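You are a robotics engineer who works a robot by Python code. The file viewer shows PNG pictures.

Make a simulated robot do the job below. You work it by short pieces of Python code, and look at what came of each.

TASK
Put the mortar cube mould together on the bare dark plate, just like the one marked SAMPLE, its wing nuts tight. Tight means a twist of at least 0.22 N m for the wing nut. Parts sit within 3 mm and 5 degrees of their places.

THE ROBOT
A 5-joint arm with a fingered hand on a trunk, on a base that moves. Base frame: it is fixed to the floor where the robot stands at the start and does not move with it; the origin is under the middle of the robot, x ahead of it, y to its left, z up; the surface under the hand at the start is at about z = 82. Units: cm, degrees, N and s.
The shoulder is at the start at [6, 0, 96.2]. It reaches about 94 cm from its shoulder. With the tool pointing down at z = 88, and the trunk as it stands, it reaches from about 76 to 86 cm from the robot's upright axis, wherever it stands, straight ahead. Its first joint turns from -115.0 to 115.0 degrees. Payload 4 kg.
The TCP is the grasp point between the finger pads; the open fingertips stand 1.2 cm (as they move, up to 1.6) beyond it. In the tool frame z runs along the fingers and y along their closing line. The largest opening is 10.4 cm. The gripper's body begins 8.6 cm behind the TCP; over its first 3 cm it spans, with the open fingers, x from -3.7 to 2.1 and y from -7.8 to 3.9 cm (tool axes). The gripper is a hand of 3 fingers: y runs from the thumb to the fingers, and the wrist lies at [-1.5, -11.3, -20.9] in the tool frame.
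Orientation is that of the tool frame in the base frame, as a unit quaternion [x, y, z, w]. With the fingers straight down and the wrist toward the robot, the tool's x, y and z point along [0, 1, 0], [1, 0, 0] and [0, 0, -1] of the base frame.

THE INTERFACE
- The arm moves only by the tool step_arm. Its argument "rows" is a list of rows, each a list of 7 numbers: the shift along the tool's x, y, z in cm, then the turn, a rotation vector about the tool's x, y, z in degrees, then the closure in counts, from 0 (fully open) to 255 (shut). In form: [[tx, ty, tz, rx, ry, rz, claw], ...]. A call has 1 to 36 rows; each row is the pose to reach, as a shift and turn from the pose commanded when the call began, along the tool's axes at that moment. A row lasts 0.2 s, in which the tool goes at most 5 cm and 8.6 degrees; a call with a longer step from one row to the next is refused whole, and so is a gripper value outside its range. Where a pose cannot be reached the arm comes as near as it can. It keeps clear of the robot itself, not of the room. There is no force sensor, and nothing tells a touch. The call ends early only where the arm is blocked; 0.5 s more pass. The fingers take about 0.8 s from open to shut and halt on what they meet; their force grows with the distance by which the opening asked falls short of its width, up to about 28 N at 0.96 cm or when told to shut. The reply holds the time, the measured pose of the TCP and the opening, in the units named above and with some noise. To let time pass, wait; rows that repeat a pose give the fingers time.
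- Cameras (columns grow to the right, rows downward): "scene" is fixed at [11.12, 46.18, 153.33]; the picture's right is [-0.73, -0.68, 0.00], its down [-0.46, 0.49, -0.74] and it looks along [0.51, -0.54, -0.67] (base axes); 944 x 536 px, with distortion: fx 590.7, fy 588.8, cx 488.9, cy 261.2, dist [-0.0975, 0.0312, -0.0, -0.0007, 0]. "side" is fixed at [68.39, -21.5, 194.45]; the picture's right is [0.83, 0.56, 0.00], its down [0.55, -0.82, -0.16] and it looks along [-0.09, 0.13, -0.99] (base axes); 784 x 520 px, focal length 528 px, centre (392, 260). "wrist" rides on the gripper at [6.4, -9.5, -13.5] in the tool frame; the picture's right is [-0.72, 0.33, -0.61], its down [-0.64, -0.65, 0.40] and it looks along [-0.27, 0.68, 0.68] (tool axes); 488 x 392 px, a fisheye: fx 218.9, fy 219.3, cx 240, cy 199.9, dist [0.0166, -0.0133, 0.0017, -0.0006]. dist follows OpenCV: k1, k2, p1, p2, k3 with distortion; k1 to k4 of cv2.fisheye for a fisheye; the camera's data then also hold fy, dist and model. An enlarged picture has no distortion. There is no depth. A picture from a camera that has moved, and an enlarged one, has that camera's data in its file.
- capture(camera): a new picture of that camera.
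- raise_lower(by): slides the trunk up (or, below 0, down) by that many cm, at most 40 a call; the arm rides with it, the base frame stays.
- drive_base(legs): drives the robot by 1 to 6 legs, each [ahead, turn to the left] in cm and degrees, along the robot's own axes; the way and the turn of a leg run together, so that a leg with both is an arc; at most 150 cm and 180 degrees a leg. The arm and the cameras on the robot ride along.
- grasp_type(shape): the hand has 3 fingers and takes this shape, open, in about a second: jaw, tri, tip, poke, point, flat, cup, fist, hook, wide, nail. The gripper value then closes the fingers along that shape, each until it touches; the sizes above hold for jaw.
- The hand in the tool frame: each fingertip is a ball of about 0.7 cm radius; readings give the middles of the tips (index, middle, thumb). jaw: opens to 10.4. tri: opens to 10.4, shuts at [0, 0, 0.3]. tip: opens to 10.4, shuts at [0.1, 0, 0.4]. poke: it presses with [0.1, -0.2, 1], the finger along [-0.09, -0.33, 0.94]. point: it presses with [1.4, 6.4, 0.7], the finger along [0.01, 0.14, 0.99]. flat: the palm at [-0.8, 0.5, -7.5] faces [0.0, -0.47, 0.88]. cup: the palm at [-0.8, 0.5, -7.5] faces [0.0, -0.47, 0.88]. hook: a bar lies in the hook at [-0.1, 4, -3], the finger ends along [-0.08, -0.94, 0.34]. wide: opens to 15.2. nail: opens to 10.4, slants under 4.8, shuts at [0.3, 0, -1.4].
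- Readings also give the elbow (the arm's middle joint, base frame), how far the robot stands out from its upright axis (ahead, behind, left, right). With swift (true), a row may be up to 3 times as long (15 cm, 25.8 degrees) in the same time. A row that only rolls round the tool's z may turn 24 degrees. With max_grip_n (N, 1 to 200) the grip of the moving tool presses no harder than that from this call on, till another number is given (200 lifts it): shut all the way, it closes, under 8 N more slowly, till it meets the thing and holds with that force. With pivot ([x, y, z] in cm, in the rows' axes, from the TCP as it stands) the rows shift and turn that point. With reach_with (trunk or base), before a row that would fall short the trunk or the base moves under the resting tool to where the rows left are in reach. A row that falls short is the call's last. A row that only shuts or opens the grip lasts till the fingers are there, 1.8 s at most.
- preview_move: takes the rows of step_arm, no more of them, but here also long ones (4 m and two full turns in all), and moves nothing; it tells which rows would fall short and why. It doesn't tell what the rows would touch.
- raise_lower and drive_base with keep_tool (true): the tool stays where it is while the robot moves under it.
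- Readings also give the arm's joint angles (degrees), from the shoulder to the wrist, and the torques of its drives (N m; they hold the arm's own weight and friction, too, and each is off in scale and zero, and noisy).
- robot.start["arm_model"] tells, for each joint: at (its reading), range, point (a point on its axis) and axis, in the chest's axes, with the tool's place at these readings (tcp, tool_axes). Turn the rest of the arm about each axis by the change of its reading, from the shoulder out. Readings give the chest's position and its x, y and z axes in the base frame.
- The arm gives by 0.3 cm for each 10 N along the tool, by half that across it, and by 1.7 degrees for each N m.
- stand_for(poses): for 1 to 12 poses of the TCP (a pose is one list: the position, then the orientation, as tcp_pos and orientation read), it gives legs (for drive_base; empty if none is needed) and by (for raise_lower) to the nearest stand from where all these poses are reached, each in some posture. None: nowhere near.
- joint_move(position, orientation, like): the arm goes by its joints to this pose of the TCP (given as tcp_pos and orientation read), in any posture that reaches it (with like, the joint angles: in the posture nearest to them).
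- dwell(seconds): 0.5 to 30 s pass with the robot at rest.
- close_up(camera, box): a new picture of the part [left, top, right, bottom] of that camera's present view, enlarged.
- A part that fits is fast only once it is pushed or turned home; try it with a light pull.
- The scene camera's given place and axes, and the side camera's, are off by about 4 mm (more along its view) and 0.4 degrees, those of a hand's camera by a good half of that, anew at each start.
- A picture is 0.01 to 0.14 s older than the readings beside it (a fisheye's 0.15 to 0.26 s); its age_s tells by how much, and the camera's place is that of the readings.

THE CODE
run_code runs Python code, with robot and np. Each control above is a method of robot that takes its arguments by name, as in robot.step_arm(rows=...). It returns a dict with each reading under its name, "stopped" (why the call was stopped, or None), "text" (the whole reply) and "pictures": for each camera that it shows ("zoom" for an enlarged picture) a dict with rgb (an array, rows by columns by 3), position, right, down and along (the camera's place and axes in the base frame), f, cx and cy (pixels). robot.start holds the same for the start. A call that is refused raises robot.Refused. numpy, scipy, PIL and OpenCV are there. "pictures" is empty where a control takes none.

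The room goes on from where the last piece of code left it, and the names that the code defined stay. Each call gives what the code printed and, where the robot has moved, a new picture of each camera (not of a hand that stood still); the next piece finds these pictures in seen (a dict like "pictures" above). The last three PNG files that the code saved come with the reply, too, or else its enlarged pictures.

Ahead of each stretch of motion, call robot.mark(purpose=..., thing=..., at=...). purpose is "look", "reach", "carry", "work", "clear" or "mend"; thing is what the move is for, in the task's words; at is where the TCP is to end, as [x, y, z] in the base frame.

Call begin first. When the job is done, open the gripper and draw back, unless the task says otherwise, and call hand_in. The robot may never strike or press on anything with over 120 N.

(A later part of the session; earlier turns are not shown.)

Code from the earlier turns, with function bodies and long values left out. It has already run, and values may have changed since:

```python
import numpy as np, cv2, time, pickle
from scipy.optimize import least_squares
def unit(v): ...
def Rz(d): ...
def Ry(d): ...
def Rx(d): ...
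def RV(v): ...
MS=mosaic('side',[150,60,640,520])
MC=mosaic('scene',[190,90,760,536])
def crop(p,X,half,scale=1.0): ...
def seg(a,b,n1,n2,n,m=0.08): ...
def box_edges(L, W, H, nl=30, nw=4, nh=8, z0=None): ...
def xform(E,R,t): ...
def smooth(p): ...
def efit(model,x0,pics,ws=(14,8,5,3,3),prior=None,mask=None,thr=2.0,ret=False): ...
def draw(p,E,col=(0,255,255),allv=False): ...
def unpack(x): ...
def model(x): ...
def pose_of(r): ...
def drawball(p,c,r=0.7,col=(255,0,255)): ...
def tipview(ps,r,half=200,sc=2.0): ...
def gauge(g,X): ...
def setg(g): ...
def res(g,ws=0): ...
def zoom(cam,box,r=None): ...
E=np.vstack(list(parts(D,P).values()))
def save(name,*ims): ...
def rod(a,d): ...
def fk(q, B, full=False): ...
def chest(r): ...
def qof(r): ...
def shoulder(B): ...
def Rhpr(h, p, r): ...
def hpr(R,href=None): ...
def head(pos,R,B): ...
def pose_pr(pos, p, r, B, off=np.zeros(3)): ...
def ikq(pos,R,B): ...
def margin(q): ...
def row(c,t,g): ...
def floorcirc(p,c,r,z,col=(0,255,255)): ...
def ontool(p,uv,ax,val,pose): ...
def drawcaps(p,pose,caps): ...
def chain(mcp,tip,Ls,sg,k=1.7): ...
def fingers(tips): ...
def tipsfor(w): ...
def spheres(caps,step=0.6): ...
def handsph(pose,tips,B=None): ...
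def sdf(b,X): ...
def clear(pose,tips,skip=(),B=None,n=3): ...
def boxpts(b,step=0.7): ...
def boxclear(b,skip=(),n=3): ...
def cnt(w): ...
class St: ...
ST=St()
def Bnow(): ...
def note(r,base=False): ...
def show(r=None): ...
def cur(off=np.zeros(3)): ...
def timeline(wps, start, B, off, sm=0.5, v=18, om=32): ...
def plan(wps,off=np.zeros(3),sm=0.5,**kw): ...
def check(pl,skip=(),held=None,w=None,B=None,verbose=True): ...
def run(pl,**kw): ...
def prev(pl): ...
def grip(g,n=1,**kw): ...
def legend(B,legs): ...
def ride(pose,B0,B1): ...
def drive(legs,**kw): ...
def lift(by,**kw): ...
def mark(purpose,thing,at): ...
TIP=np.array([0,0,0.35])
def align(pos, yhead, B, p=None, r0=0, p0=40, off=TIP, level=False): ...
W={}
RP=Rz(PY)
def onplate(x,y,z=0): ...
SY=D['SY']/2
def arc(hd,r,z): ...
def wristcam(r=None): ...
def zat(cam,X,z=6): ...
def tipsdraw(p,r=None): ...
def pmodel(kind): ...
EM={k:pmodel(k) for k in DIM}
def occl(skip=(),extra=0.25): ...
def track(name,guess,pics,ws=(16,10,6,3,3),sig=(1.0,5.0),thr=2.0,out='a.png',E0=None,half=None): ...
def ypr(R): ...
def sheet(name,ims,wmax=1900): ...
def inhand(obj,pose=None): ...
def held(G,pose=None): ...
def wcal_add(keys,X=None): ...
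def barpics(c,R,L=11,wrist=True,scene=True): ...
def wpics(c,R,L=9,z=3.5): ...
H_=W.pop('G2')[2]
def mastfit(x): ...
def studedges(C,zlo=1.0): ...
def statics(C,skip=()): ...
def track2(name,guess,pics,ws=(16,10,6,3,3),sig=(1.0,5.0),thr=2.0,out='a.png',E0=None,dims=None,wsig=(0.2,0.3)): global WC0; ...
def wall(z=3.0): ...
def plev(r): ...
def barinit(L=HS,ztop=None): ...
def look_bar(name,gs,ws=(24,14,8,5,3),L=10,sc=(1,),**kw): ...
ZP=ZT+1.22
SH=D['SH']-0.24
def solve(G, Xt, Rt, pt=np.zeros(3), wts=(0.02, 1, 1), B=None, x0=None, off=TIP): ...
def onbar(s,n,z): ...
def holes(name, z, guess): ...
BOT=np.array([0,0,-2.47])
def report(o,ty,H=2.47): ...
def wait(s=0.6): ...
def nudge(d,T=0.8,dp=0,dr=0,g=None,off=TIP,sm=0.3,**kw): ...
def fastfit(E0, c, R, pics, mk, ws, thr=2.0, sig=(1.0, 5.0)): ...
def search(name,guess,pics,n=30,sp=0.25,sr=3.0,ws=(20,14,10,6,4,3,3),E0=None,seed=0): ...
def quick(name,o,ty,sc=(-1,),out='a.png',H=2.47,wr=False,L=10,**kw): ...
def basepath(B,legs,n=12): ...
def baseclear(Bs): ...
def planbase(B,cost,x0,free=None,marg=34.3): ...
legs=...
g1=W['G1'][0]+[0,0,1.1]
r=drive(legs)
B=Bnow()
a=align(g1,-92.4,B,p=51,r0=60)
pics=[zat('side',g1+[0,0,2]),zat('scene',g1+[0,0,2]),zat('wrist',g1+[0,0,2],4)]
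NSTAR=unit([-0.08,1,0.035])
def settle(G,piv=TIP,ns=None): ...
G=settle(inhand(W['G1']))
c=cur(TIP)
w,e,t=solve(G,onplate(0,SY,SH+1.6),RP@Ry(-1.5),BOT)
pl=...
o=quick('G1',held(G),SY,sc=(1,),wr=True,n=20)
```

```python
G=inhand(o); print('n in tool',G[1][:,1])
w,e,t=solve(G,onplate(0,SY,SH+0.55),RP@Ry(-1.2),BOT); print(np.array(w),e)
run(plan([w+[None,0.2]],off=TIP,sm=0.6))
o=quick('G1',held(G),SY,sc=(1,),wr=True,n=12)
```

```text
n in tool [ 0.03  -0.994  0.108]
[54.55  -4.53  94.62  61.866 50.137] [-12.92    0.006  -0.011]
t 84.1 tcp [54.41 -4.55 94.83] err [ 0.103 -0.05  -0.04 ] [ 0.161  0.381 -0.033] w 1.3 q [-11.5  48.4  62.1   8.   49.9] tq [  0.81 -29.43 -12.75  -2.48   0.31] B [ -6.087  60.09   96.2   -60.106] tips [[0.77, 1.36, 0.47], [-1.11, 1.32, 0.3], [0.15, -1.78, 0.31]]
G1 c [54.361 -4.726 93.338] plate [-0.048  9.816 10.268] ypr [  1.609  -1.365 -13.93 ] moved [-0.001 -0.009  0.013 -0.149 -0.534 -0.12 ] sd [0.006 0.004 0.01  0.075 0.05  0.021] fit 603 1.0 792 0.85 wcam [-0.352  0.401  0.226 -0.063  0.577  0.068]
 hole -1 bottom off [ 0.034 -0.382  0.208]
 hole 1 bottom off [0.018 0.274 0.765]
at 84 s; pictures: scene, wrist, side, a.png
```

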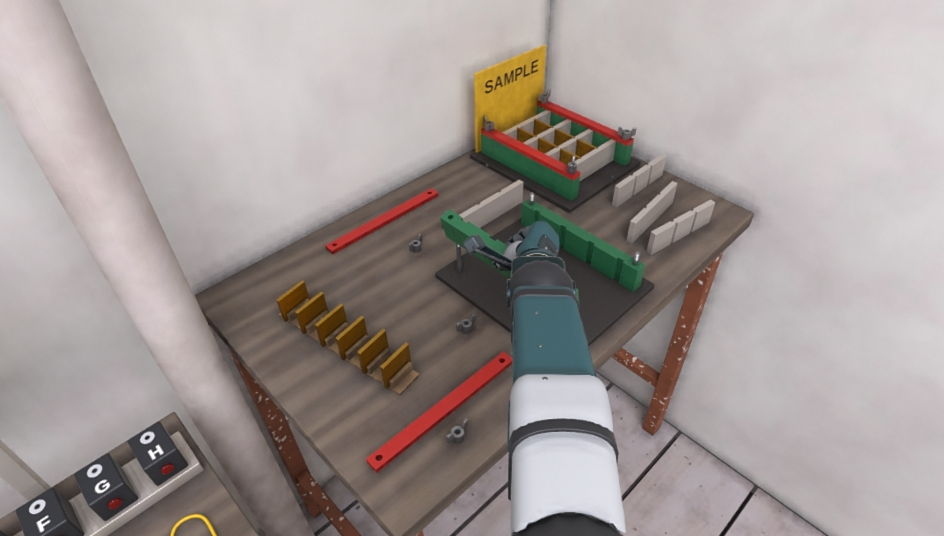

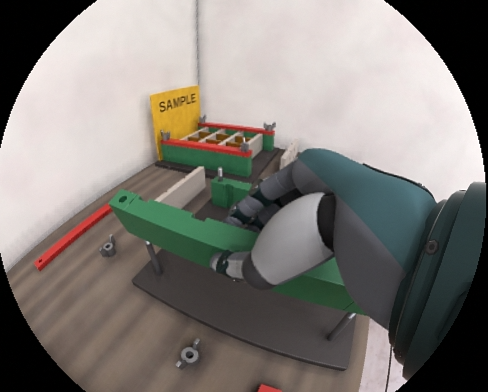

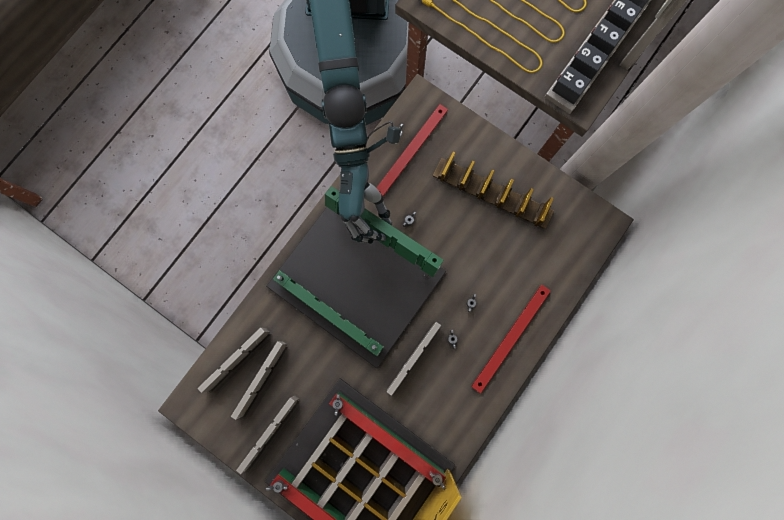

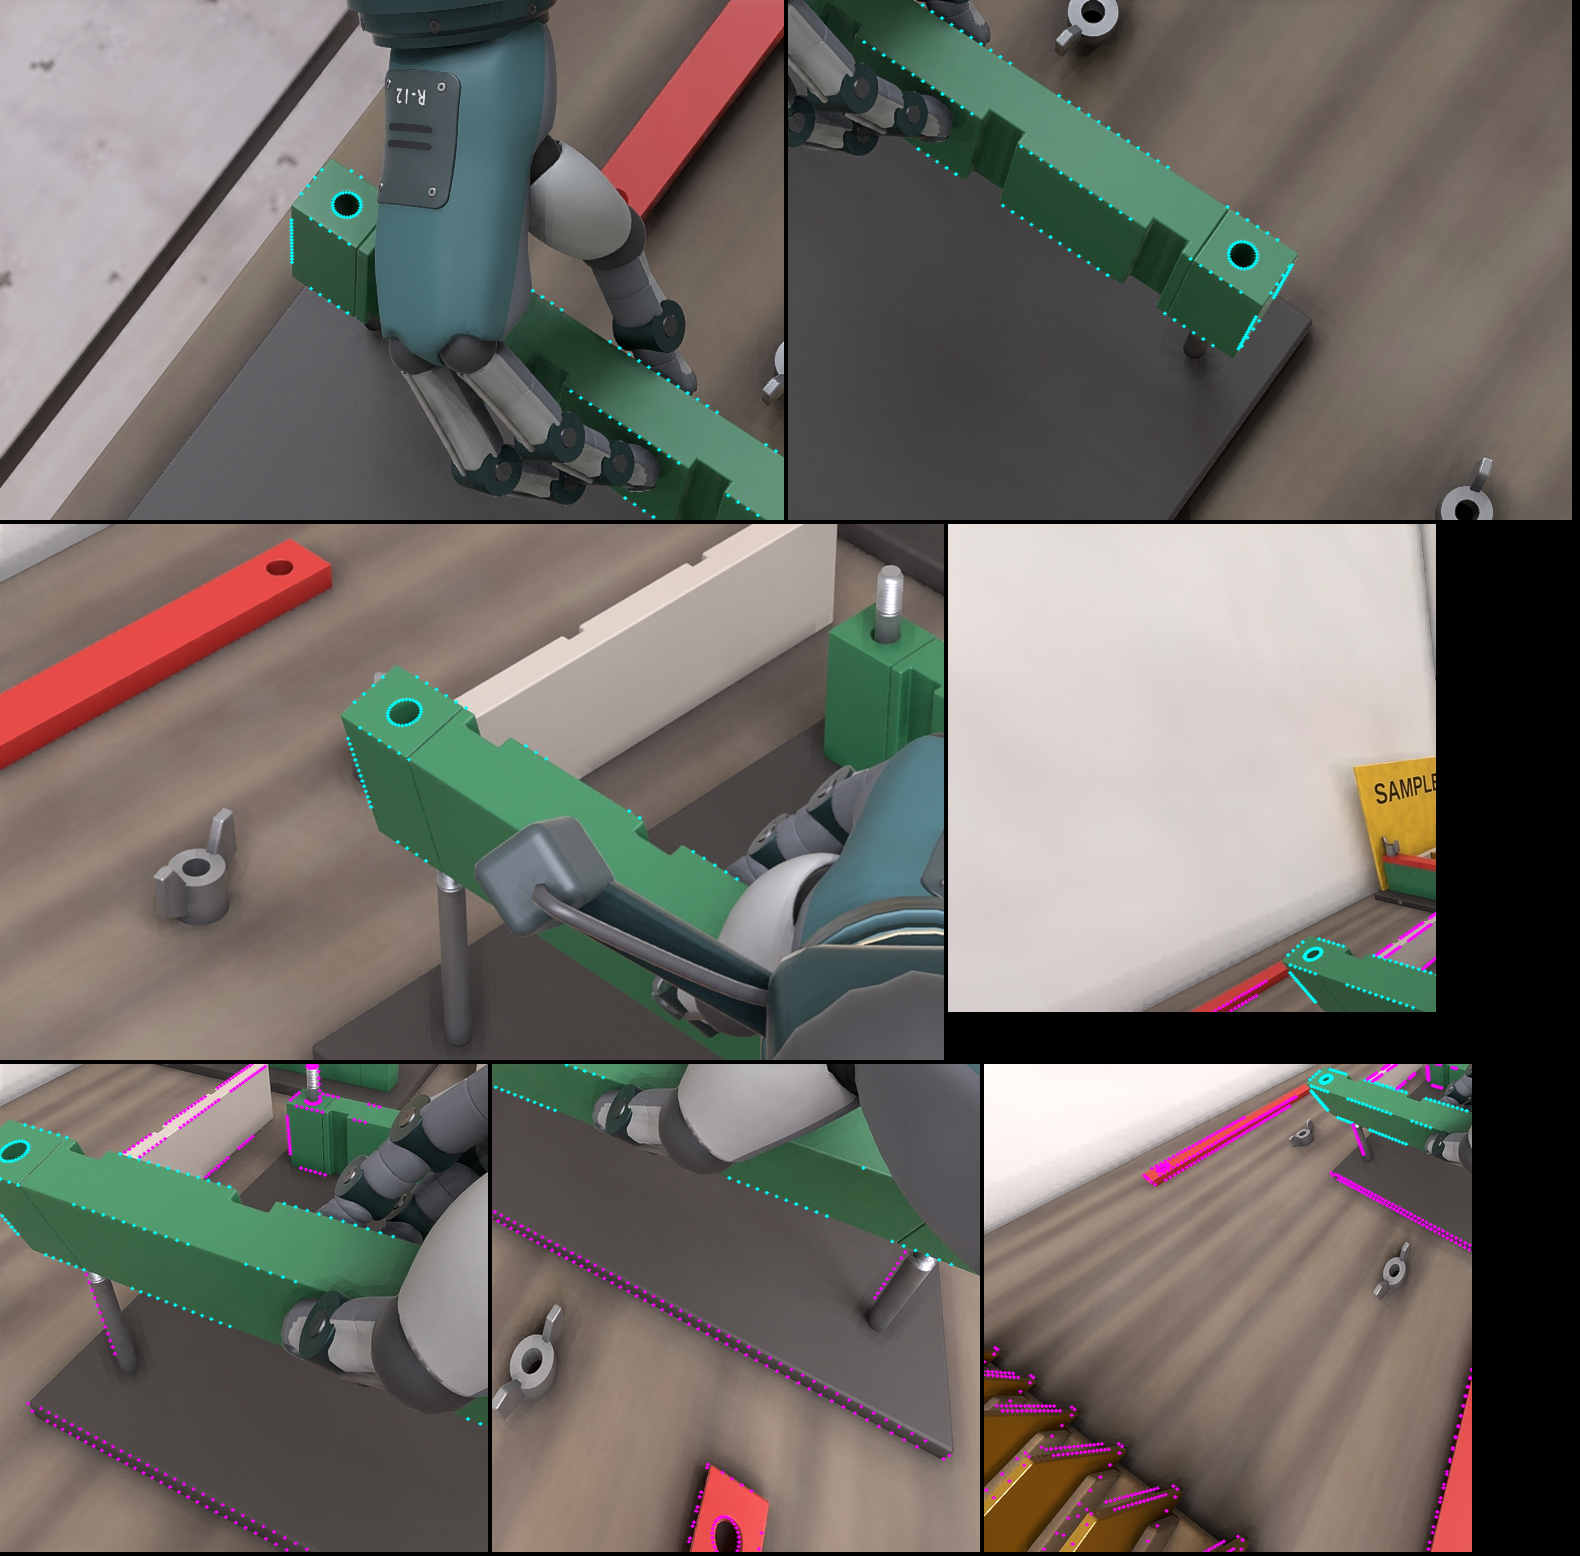

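```python
G=inhand(o)
w,e,t=solve(G,onplate(0,SY,SH+0.42),RP@Ry(-1.2),BOT); print(np.array(w),e)
run(plan([w+[None,-0.6]],off=TIP,sm=0.5))
o=quick('G1',held(G),SY,sc=(1,),n=10)
```

```text
[54.548 -4.725 94.597 58.966 52.977] [-10.124   0.005  -0.008]
t 85.5 tcp [54.42 -4.61 94.76] err [ 0.113  0.096 -0.09 ] [-0.039  0.529  0.218] w 1.3 q [-11.4  49.3  59.   12.9  52.5] tq [  0.46 -29.06 -12.74  -2.53   0.28] B [ -6.083  60.084  96.2   -60.106] tips [[0.77, 1.36, 0.47], [-1.11, 1.32, 0.3], [0.15, -1.78, 0.31]]
G1 c [54.399 -4.786 93.333] plate [-0.008  9.758 10.263] ypr [  0.571  -1.543 -10.323] moved [ 0.001  0.001 -0.002 -0.009 -0.013 -0.006] sd [0.005 0.004 0.015 0.1   0.086 0.025] fit 286 0.98 12 1.0 wcam [-0.249  0.437  0.274  0.047  0.306  0.131]
 hole -1 bottom off [ 0.067 -0.078  0.134]
 hole 1 bottom off [0.057 0.155 0.764]
at 85 s; pictures: scene, wrist, side, a.png
```

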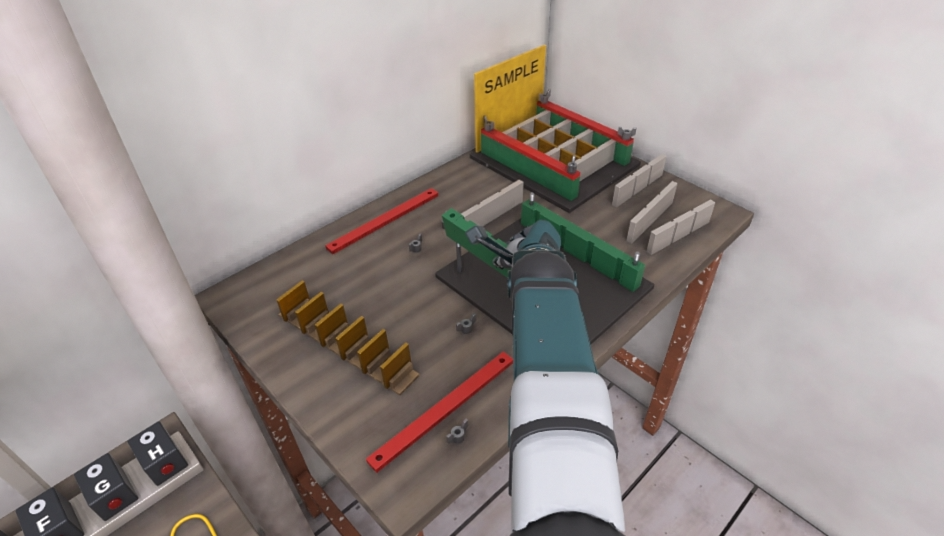

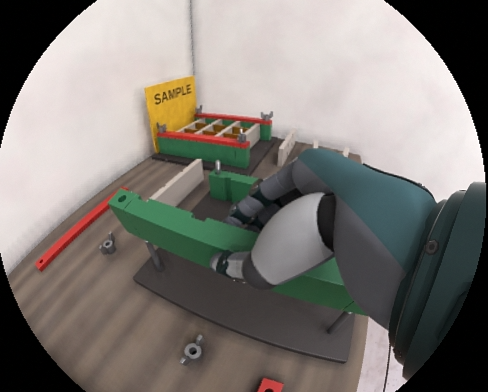

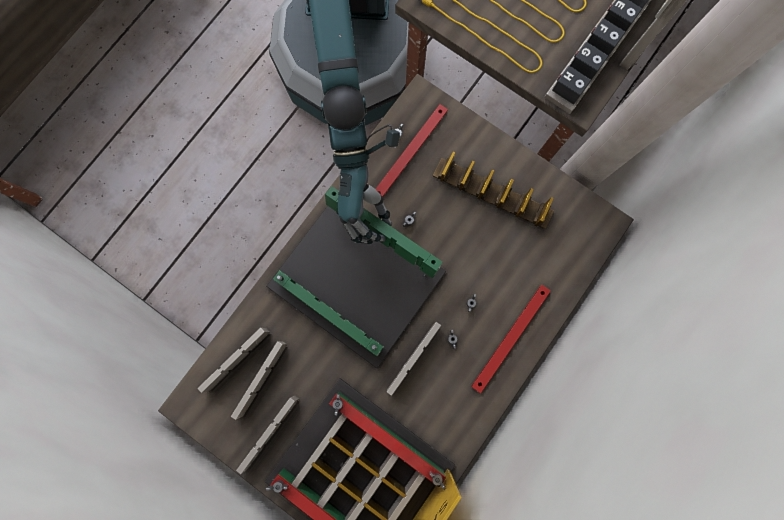

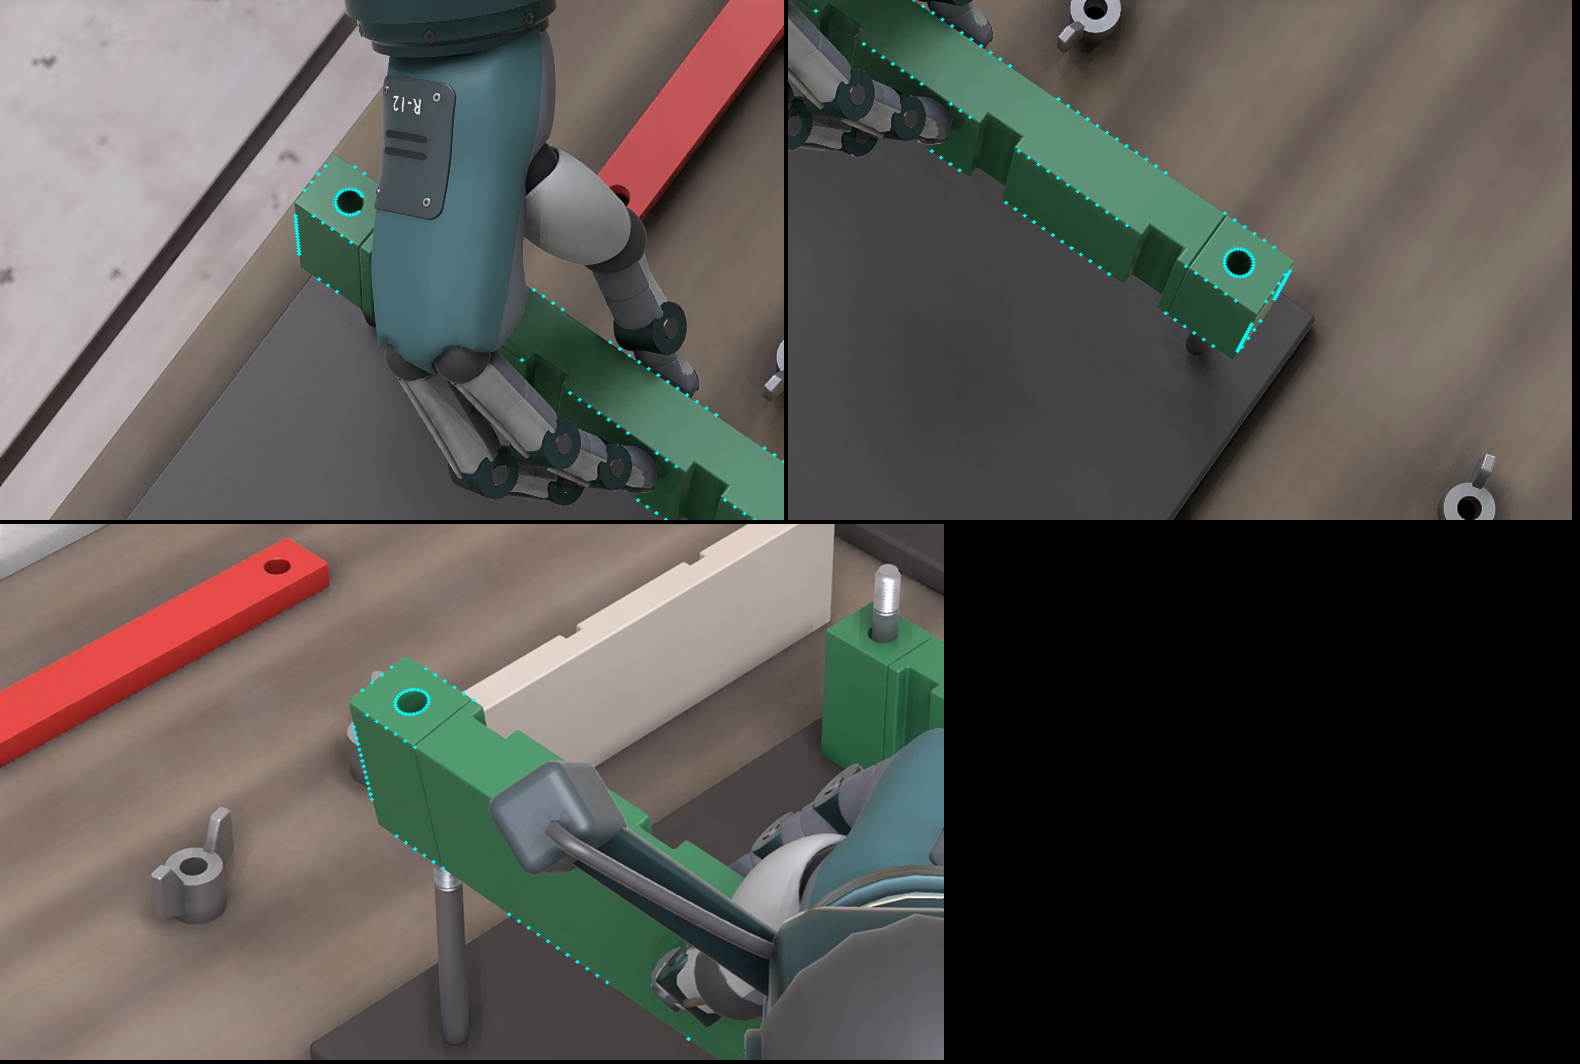

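```python
nudge([[-0.05,0.0,-0.45],[-0.05,-0.09,-0.6],[-0.05,-0.11,-1.05]],[0.5,0.3,0.5])
o=quick('G1',(o[0]+RP@[-0.05,-0.1,-1.05],RP@Ry(-0.7)@Rx(-10)),SY,sc=(1,),n=12)
```

```text
t 87.2 tcp [54.28 -4.8  93.72] err [ 0.027  0.013 -0.08 ] [0.155 0.416 0.13 ] w 1.39 q [-11.4  50.   59.5  11.7  52.7] tq [  0.98 -27.39 -10.76  -1.68   0.23] B [ -6.088  60.085  96.19  -60.106] tips [[0.42, 1.46, 0.56], [-1.05, 1.45, 0.4], [0.02, -1.56, 0.38]]
G1 c [54.301 -4.939 92.247] plate [-0.1    9.601  9.177] ypr [-0.007 -0.523 -7.069] moved [ 0.002  0.    -0.002  0.005 -0.002 -0.004] sd [0.005 0.004 0.014 0.099 0.085 0.024] fit 289 1.0 12 1.0 wcam [-0.249  0.437  0.274  0.047  0.306  0.131]
 hole -1 bottom off [-0.077  0.021 -0.765]
 hole 1 bottom off [-0.078  0.018 -0.552]
at 87 s; pictures: scene, wrist, side, a.png
```

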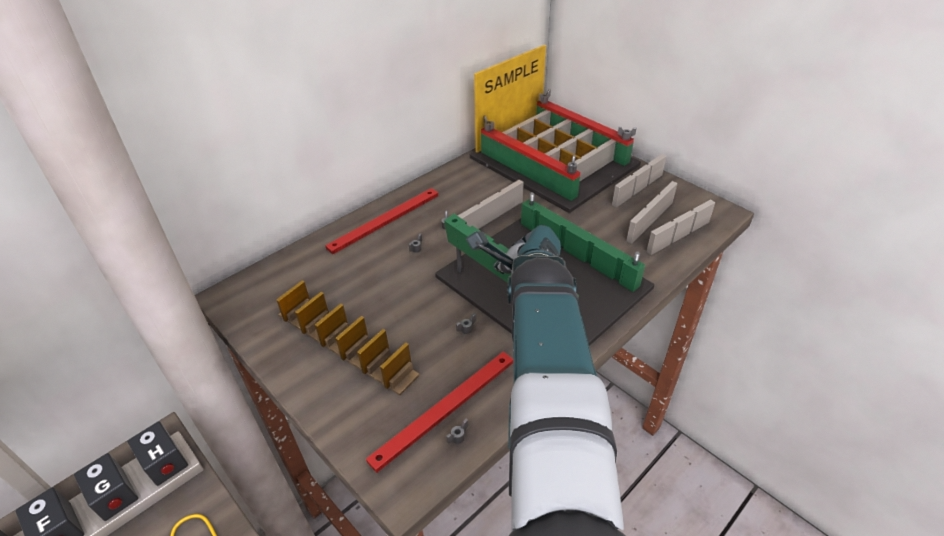

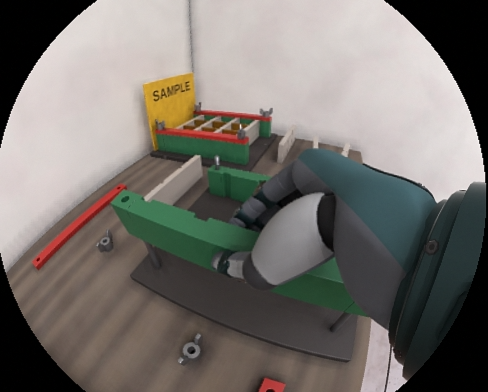

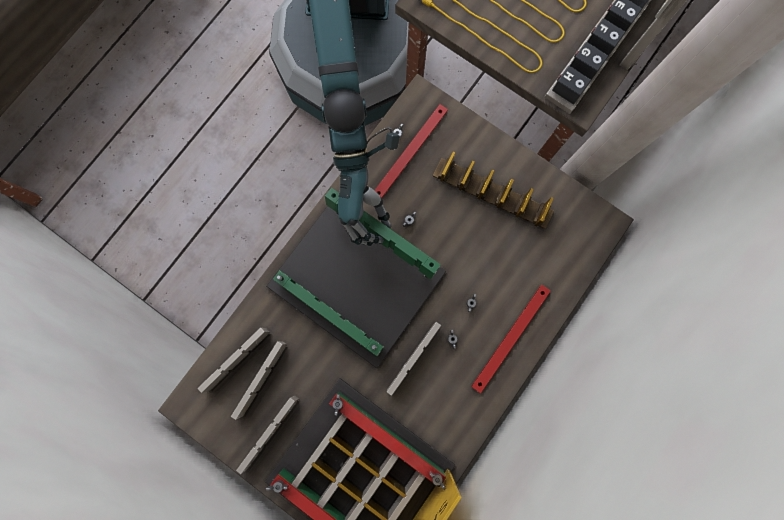

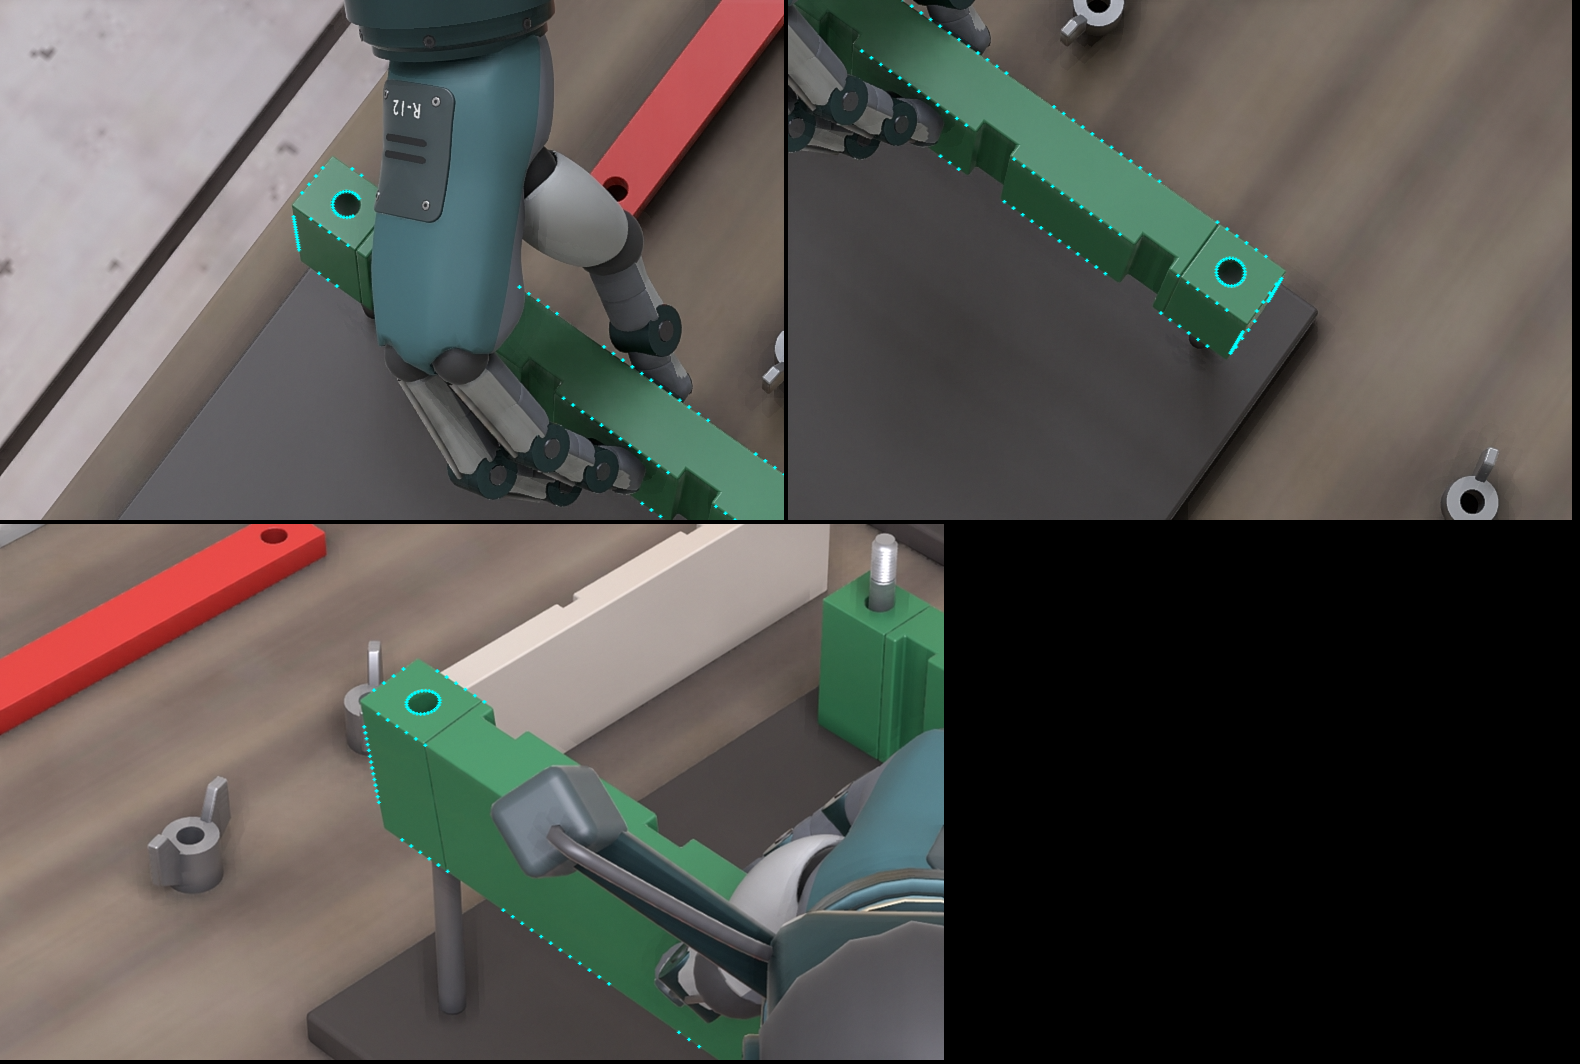

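```python
c=cur(TIP)
def rel(c,d,dp=0,dr=0,g=None,T=None,sp=None): return list(c[:3]+RP@np.array(d,float))+[c[3]+dp,c[4]+dr,g,(-T if T else (sp or 1))]
pl=plan([rel(c,[0.07,-0.38,-0.4],-3,3,T=0.7),rel(c,[0.1,-0.42,-1.5],-4,4,T=0.6),rel(c,[0.1,-0.38,-6.0],-6,5,T=1.3),rel(c,[0.1,-0.33,-6.75],-6,5,T=0.6)],off=TIP,sm=0.4); check(pl,w=2.0)
run(pl,max_grip_n=14)
o=quick('G1',(onplate(0,SY,2.6),RP),SY,sc=(1,),n=12)
```

```text
rows 18 joint margin 53.3 q_end [-11.222  56.547  55.888  14.604  57.979] hand [(2.18, 'plate', 17), (2.44, 'sNL', 17), (3.4, 'table', 17), (3.76, 'n2', 17)] held []
t 91.1 tcp [54.29 -5.11 86.97] err [-0.053  0.057 -0.085] [-0.171  0.432  0.278] w 1.43 q [-11.1  56.6  55.6  14.9  57.5] tq [  0.41 -26.49  -9.92  -1.34   0.13] B [ -6.094  60.088  96.182 -60.106] tips [[0.45, 1.48, 0.45], [-1.03, 1.5, 0.36], [0.08, -1.7, 0.24]]
G1 c [54.317 -5.181 85.559] plate [-0.074  9.359  2.489] ypr [-0.024  0.148  0.16 ] moved [ 0.003  0.002  0.012  0.064  0.098 -0.022] sd [0.01  0.005 0.021 0.123 0.128 0.029] fit 254 0.93 12 1.0 wcam [-0.249  0.437  0.274  0.047  0.306  0.131]
 hole -1 bottom off [-0.08   0.094 -7.336]
 hole 1 bottom off [-0.08   0.084 -7.396]
at 91 s; pictures: scene, wrist, side, a.png
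```

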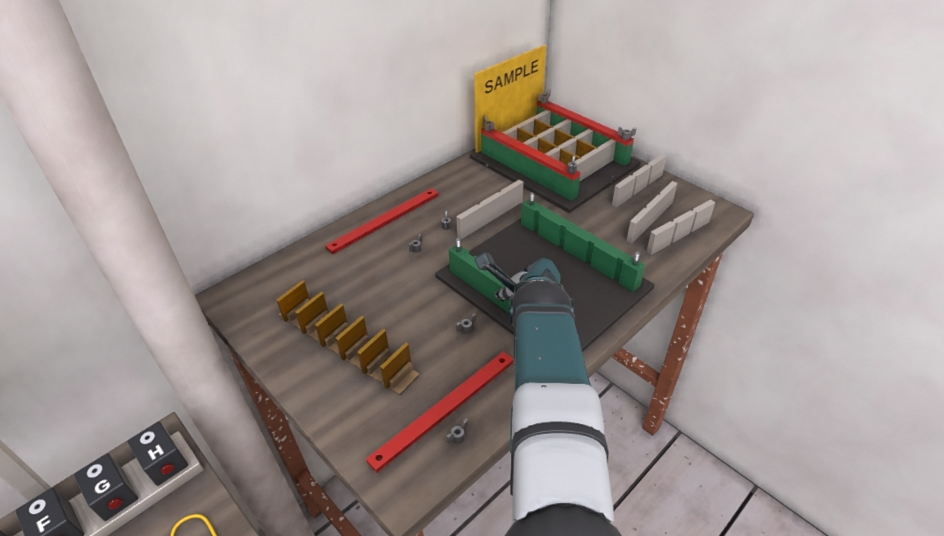

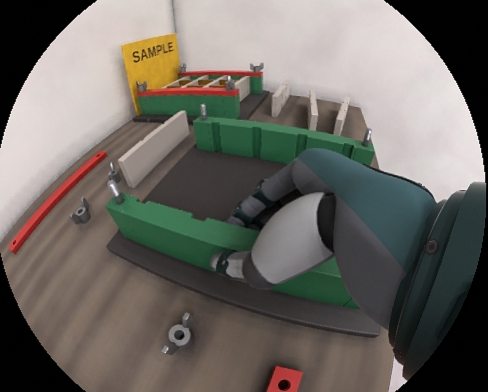

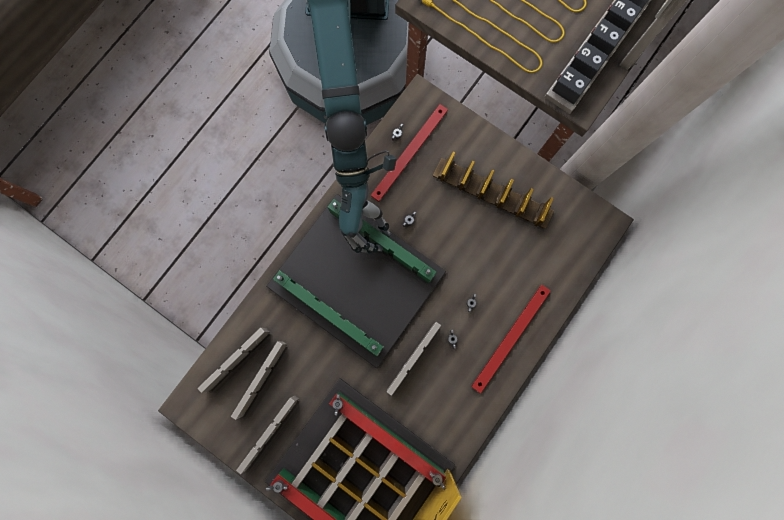

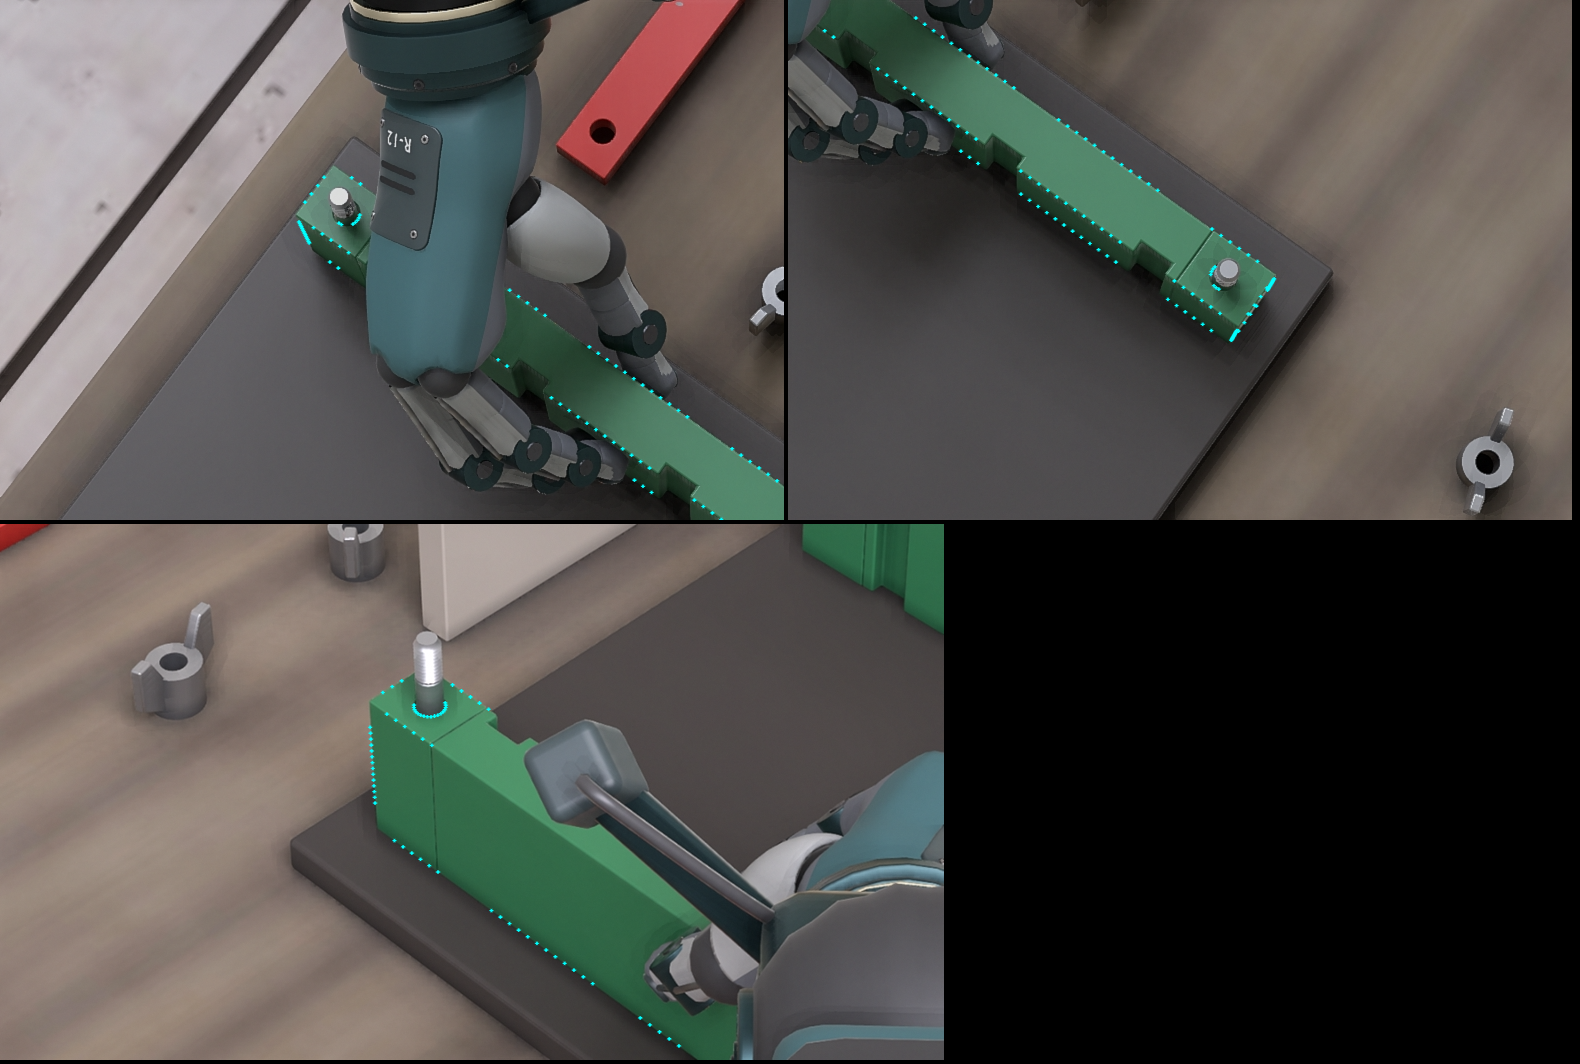

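```python
W['G1']=(o[0]*[1,1,0]+[0,0,ZP+2.47],RP,H_); c=cur(TIP); s=shoulder(Bnow())
mark('clear','green end wall (near one)',c[:3]+[-12,10,15])
end=s+Rz(-42)@[60,0,0]; end[2]=102
pl=plan([[None]*5+[cnt(4.0),-0.5],rel(c,[0,0,5.5],sp=0.6),rel(c,[-3,3,11],-3,-8),list(end)+[40,5,cnt(3.2)]],off=TIP); check(pl[3:],w=4.0); run(pl,max_grip_n=20)
NREF=unit([-0.04,1,0.02])
def align2(pos,yhead,B,r0=0,p0=40,off=TIP,ns=None):
    n=Rz(yhead)[:,0]; ns=NREF if ns is None else ns
    x=least_squares(lambda x:pose_pr(pos,x[0],x[1],B,off)[1]@ns-n,[p0,r0]).x; return x,pose_pr(pos,x[0],x[1],B,off)
def slot(i): return onplate([-9.3,-3.1,3.1,9.3][i]-0.02,0.07,2.47)
def gp(b,dz=1.3): return b[0]+[0,0,dz]
def mismatch(Bp,Bq,k,i,flip=False):
    th=ypr(W[k][1])[0]-90
    x,t=align2(gp(W[k]),th+(180 if flip else 0),Bp,r0=160 if flip else 0,p0=-40 if flip else 40); G=inhand(W[k],t)
    w,e,t2=solve(G,slot(i),RP@Rz(-90 if flip else 90),B=Bq,x0=[40,-15]); return e[0],x,w,t,t2
legs=planbase(Bnow(),lambda b:np.r_[3*mismatch(b,b,'WA',0)[0],b[0]-4.5,0.3*(b[3]+80)],[[0,-35],[45,30],[15,-15]],[[0,1],[1,1],[1,1]])
b=legend(Bnow(),legs); m=mismatch(b,b,'WA',0); print(m[:3],ikq(*m[3],b),ikq(*m[4],b))
Bs=basepath(Bnow(),legs,4); print([ride(ST.cmd,Bnow(),b_)[0] for b_ in Bs])
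```

```text
rows 15 joint margin 32.6 q_end [-16.361  14.629  90.298  35.078   5.   ] hand [(0.85, 'G1', 0), (3.04, 'plate', 0), (3.07, 'sNL', 0), (3.6, 'n2', 0), (15.63, 'n1', 10)] held []
t 96.3 tcp [ 41.58  14.73 102.28] err [ 0.13  -0.003 -0.069] [ 0.14   0.085 -0.097] w 3.2 q [-16.4  14.9  90.   35.3   5.2] tq [  0.27 -14.41  -8.27  -0.84   0.11] B [ -6.101  60.092  96.178 -60.106] tips [[0.65, 2.26, 0.42], [-1.12, 2.25, 0.5], [0.0, -2.32, 0.35]]
legs [[0.0, -35.9], [36.6, 26.4], [23.0, -10.4]] end [  4.481   1.966  96.178 -79.938] shoulder [ 5.52  -3.944 96.188] clear 34.299864284687224
(np.float64(0.006178689257902737), array([ 39.203, -18.839]), [np.float64(44.69757427684831), np.float64(-14.083641263471169), np.float64(86.83999999244102), np.float64(39.196475046582094), np.float64(-18.841328718707498)]) [-65.11   40.343  77.068  23.392 -18.839] [-65.113  -4.859 139.938   5.729 -18.841]
[array([ 33.791,   7.87 , 102.349]), array([ 25.156,   2.286, 102.349]), array([ 15.755,  -1.882, 102.349]), array([  5.82 ,  -4.533, 102.349]), array([ 12.743, -11.863, 102.349]), array([ 20.463, -18.347, 102.349]), array([ 28.878, -23.901, 102.349]), array([ 37.876, -28.45 , 102.349]), array([ 37.345, -35.606, 102.349]), array([ 36.491, -42.731, 102.349]), array([ 35.317, -49.811, 102.349]), array([ 33.824, -56.83 , 102.349])]
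at 96 s; pictures: scene, wrist, side
```

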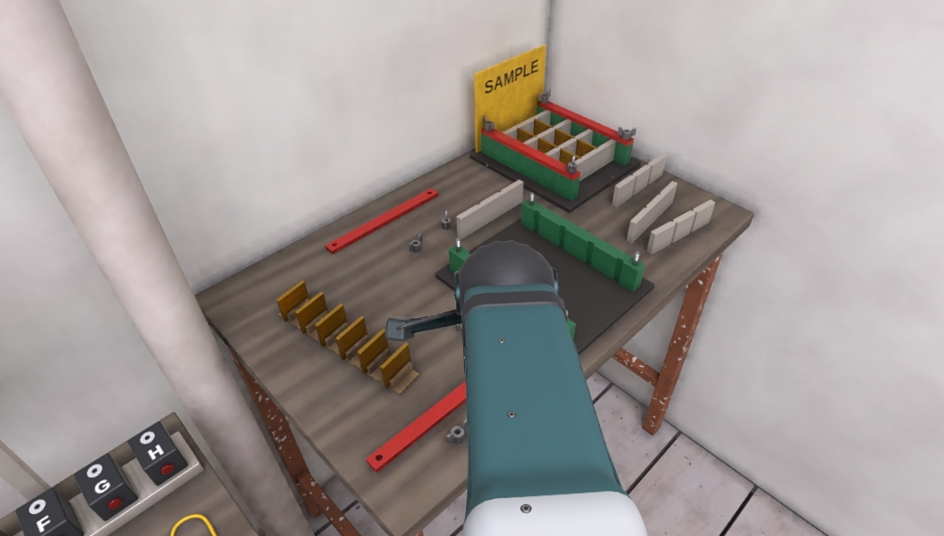

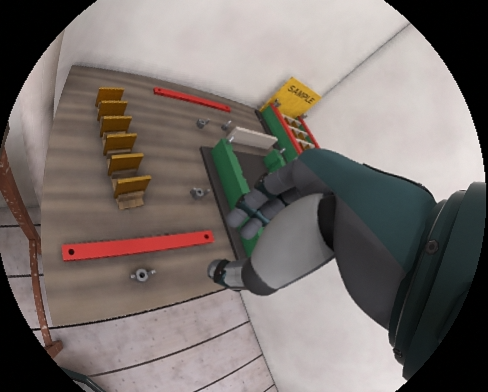

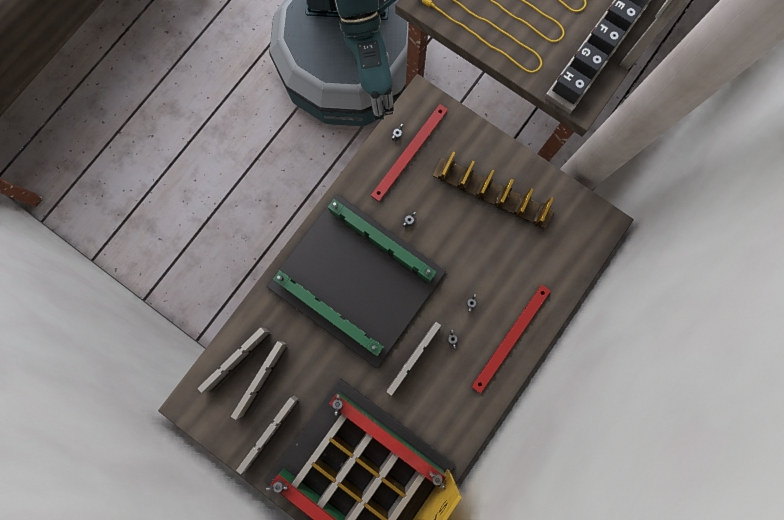

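```python
def notch_edges(gx,hw,yf,dep,H,sgn,nv=10):
    # grooves in the face y=sgn*yf; top outline and vertical mouth edges
    E=[]; z=H/2
    for x in gx:
        yb=sgn*(yf-dep)
        E.append(seg([x-hw,yb,z],[x+hw,yb,z],[0,0,1],[0,sgn,0],5 if hw>0.5 else 3,0.2))
        for s in(-1,1):
            E.append(seg([x+s*hw,yb,z],[x+s*hw,sgn*yf,z],[0,0,1],[-s,0,0],3 if dep>0.4 else 2,0.3))
            E.append(seg([x+s*hw,sgn*yf,-z],[x+s*hw,sgn*yf,z],[0,sgn,0],[0,sgn,0],nv,0.1))
    return np.vstack(E)
pics=[zat('side',onplate(x,y,5)) for x in(-6,6) for y in(-8,8)]+[zat('scene',onplate(x,-8,4)) for x in(-5,6)]
def gm(x):
    gx=np.array([-1.5,-0.5,0.5,1.5])*x[6]; out=[]
    for k,sg,(a,b,c) in(('G2',1,x[0:3]),('G1',-1,x[3:6])):
        E=np.vstack([EM['G'][:-56],notch_edges(gx,x[7],1.1,x[8],4.94,sg)]); out.append(xform(E,RP@Rz(c),onplate(a,b,2.47+x[9])))
    return np.vstack(out)
x,q,sd=efit(gm,[0.03,-9.2,0,-0.07,9.35,0,6.2,0.65,0.5,0],pics,ws=(5,3,3),mask=occl(('G1','G2')),ret=True); print(x,q,sd)
XG=x; E=gm(x); sheet('a.png',[crop(draw(p,E),onplate(xx,y,5),(200,130),2.3) for p,(xx,y) in zip(pics,[(-6,-8),(-6,8),(6,-8),(6,8)])])
# wall grooves from the start mosaic
def wm(x):
    out=[]
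    for i,(k,sg) in enumerate((('WA',[-1]),('WB',[-1]),('WC',[-1,1]),('WD',[-1,1]))):
        E=np.vstack([EM['W']]+[notch_edges([-x[0],x[0]],x[1],0.59,x[2],4.94,s) for s in sg]); out.append(xform(E,W[k][1],W[k][0]))
    return np.vstack(out)
print(efit(wm,[2.8,0.35,0.3],[MS,MC],ws=(4,3,3),ret=True))
```

```text
Traceback (most recent call last):
  File "code56", line 18, in <module>
    x,q,sd=efit(gm,[0.03,-9.2,0,-0.07,9.35,0,6.2,0.65,0.5,0],pics,ws=(5,3,3),mask=occl(('G1','G2')),ret=True); print(x,q,sd)
           ~~~~^^^^^^^^^^^^^^^^^^^^^^^^^^^^^^^^^^^^^^^^^^^^^^^^^^^^^^^^^^^^^^^^^^^^^^^^^^^^^^^^^^^^^^^^^^^^^^
IndexError: index 761 is out of bounds for axis 0 with size 760
at 96 s; pictures: 340_zoom.png, 341_zoom.png, 342_zoom.png
```

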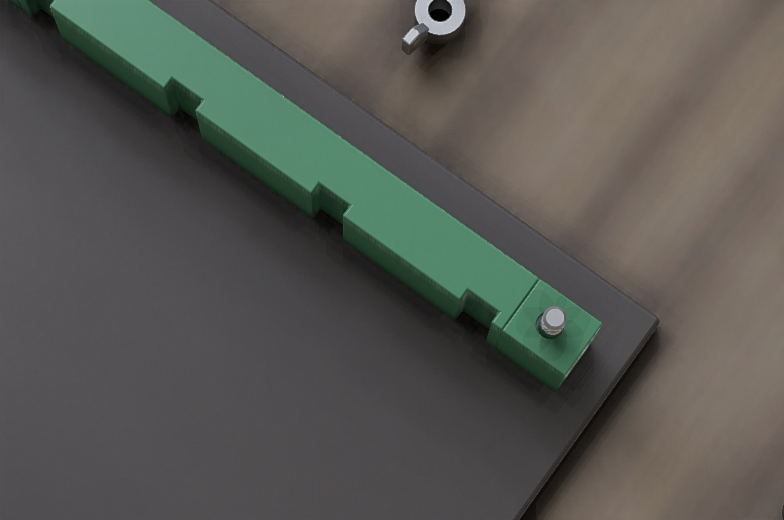

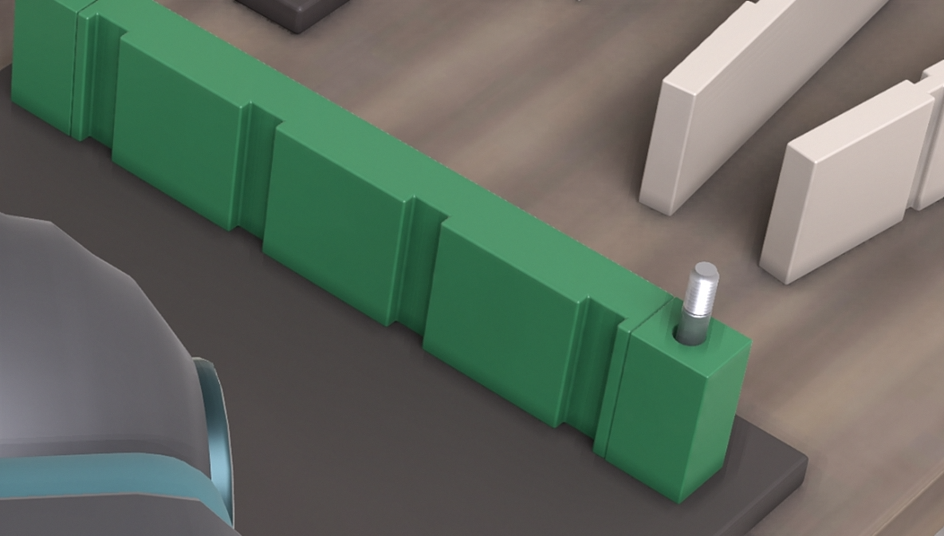

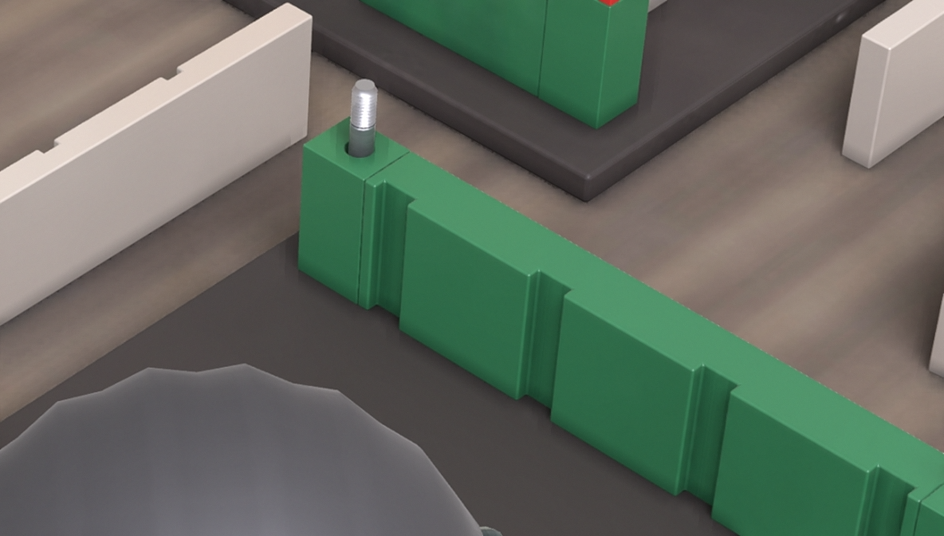

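```python
def notch_edges(gx,hw,yf,dep,H,sgn,nv=10,nb=4):
    E=[]; z=H/2
    for x in gx:
        yb=sgn*(yf-dep)
        E.append(seg([x-hw,yb,z],[x+hw,yb,z],[0,0,1],[0,sgn,0],nb,0.25))
        for s in(-1,1):
            E.append(seg([x+s*hw,yb,z],[x+s*hw,sgn*yf,z],[0,0,1],[-s,0,0],3,0.35))
            if nv: E.append(seg([x+s*hw,sgn*yf,-z],[x+s*hw,sgn*yf,z],[0,sgn,0],[0,sgn,0],nv,0.1))
    return np.vstack(E)
x,q,sd=efit(gm,[0.03,-9.2,0,-0.07,9.35,0,6.2,0.65,0.5,0],pics,ws=(5,3,3),mask=occl(('G1','G2')),ret=True); print(x,q,sd)
XG=x; E=gm(x); sheet('a.png',[crop(draw(p,E),onplate(xx,y,5),(200,130),2.3) for p,(xx,y) in zip(pics,[(-6,-8),(-6,8),(6,-8),(6,8)])])
def wm(x):
    out=[]
    for i,(k,sg) in enumerate((('WA',[-1]),('WB',[-1]),('WC',[-1,1]),('WD',[-1,1]))):
        E=np.vstack([notch_edges([-x[0],x[0]],x[1],0.59,x[2],4.94,s) for s in sg]); out.append(xform(E,W[k][1],W[k][0]))
    return np.vstack(out)
print(efit(wm,[2.8,0.35,0.3],[MS,MC],ws=(4,3,3),ret=True))
def pm(x):
    E=box_edges(x[0],x[1],1,nl=60,nw=50,nh=2); top=E[:,2]>0.49; bot=E[:,2]<-0.49; E=E[top|bot]; top=E[:,2]>0
    E[:,2]=np.where(top,x[2],x[3]); return xform(E,RP,onplate(x[4],x[5],0))
xp=efit(pm,[29.17,25.16,-0.1,-1.2,0,0],[MS,MC],ws=(6,4,3),ret=True); print(xp)
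save('b.png',crop(draw(MC,pm(xp[0])),onplate(-14,12,0),(250,200),2),crop(draw(MS,pm(xp[0])),onplate(14,12,0),(200,200),2))
```

```text
[ 0.003 -9.213 -0.036 -0.099  9.387 -0.006  6.253  0.666  0.446 -0.043] (1258, 0.38, 0.92) [0.004 0.004 0.02  0.005 0.003 0.027 0.003 0.003 0.006 0.005]
(array([2.82, 0.36, 0.3 ]), (412, 0.32, 0.91), array([0.003, 0.003, 0.005]))
(array([29.141, 25.101, -0.226, -1.311,  0.019, -0.028]), (538, 0.17, 0.94), array([0.006, 0.006, 0.005, 0.008, 0.003, 0.003]))
at 96 s; pictures: a.png, b.png
```

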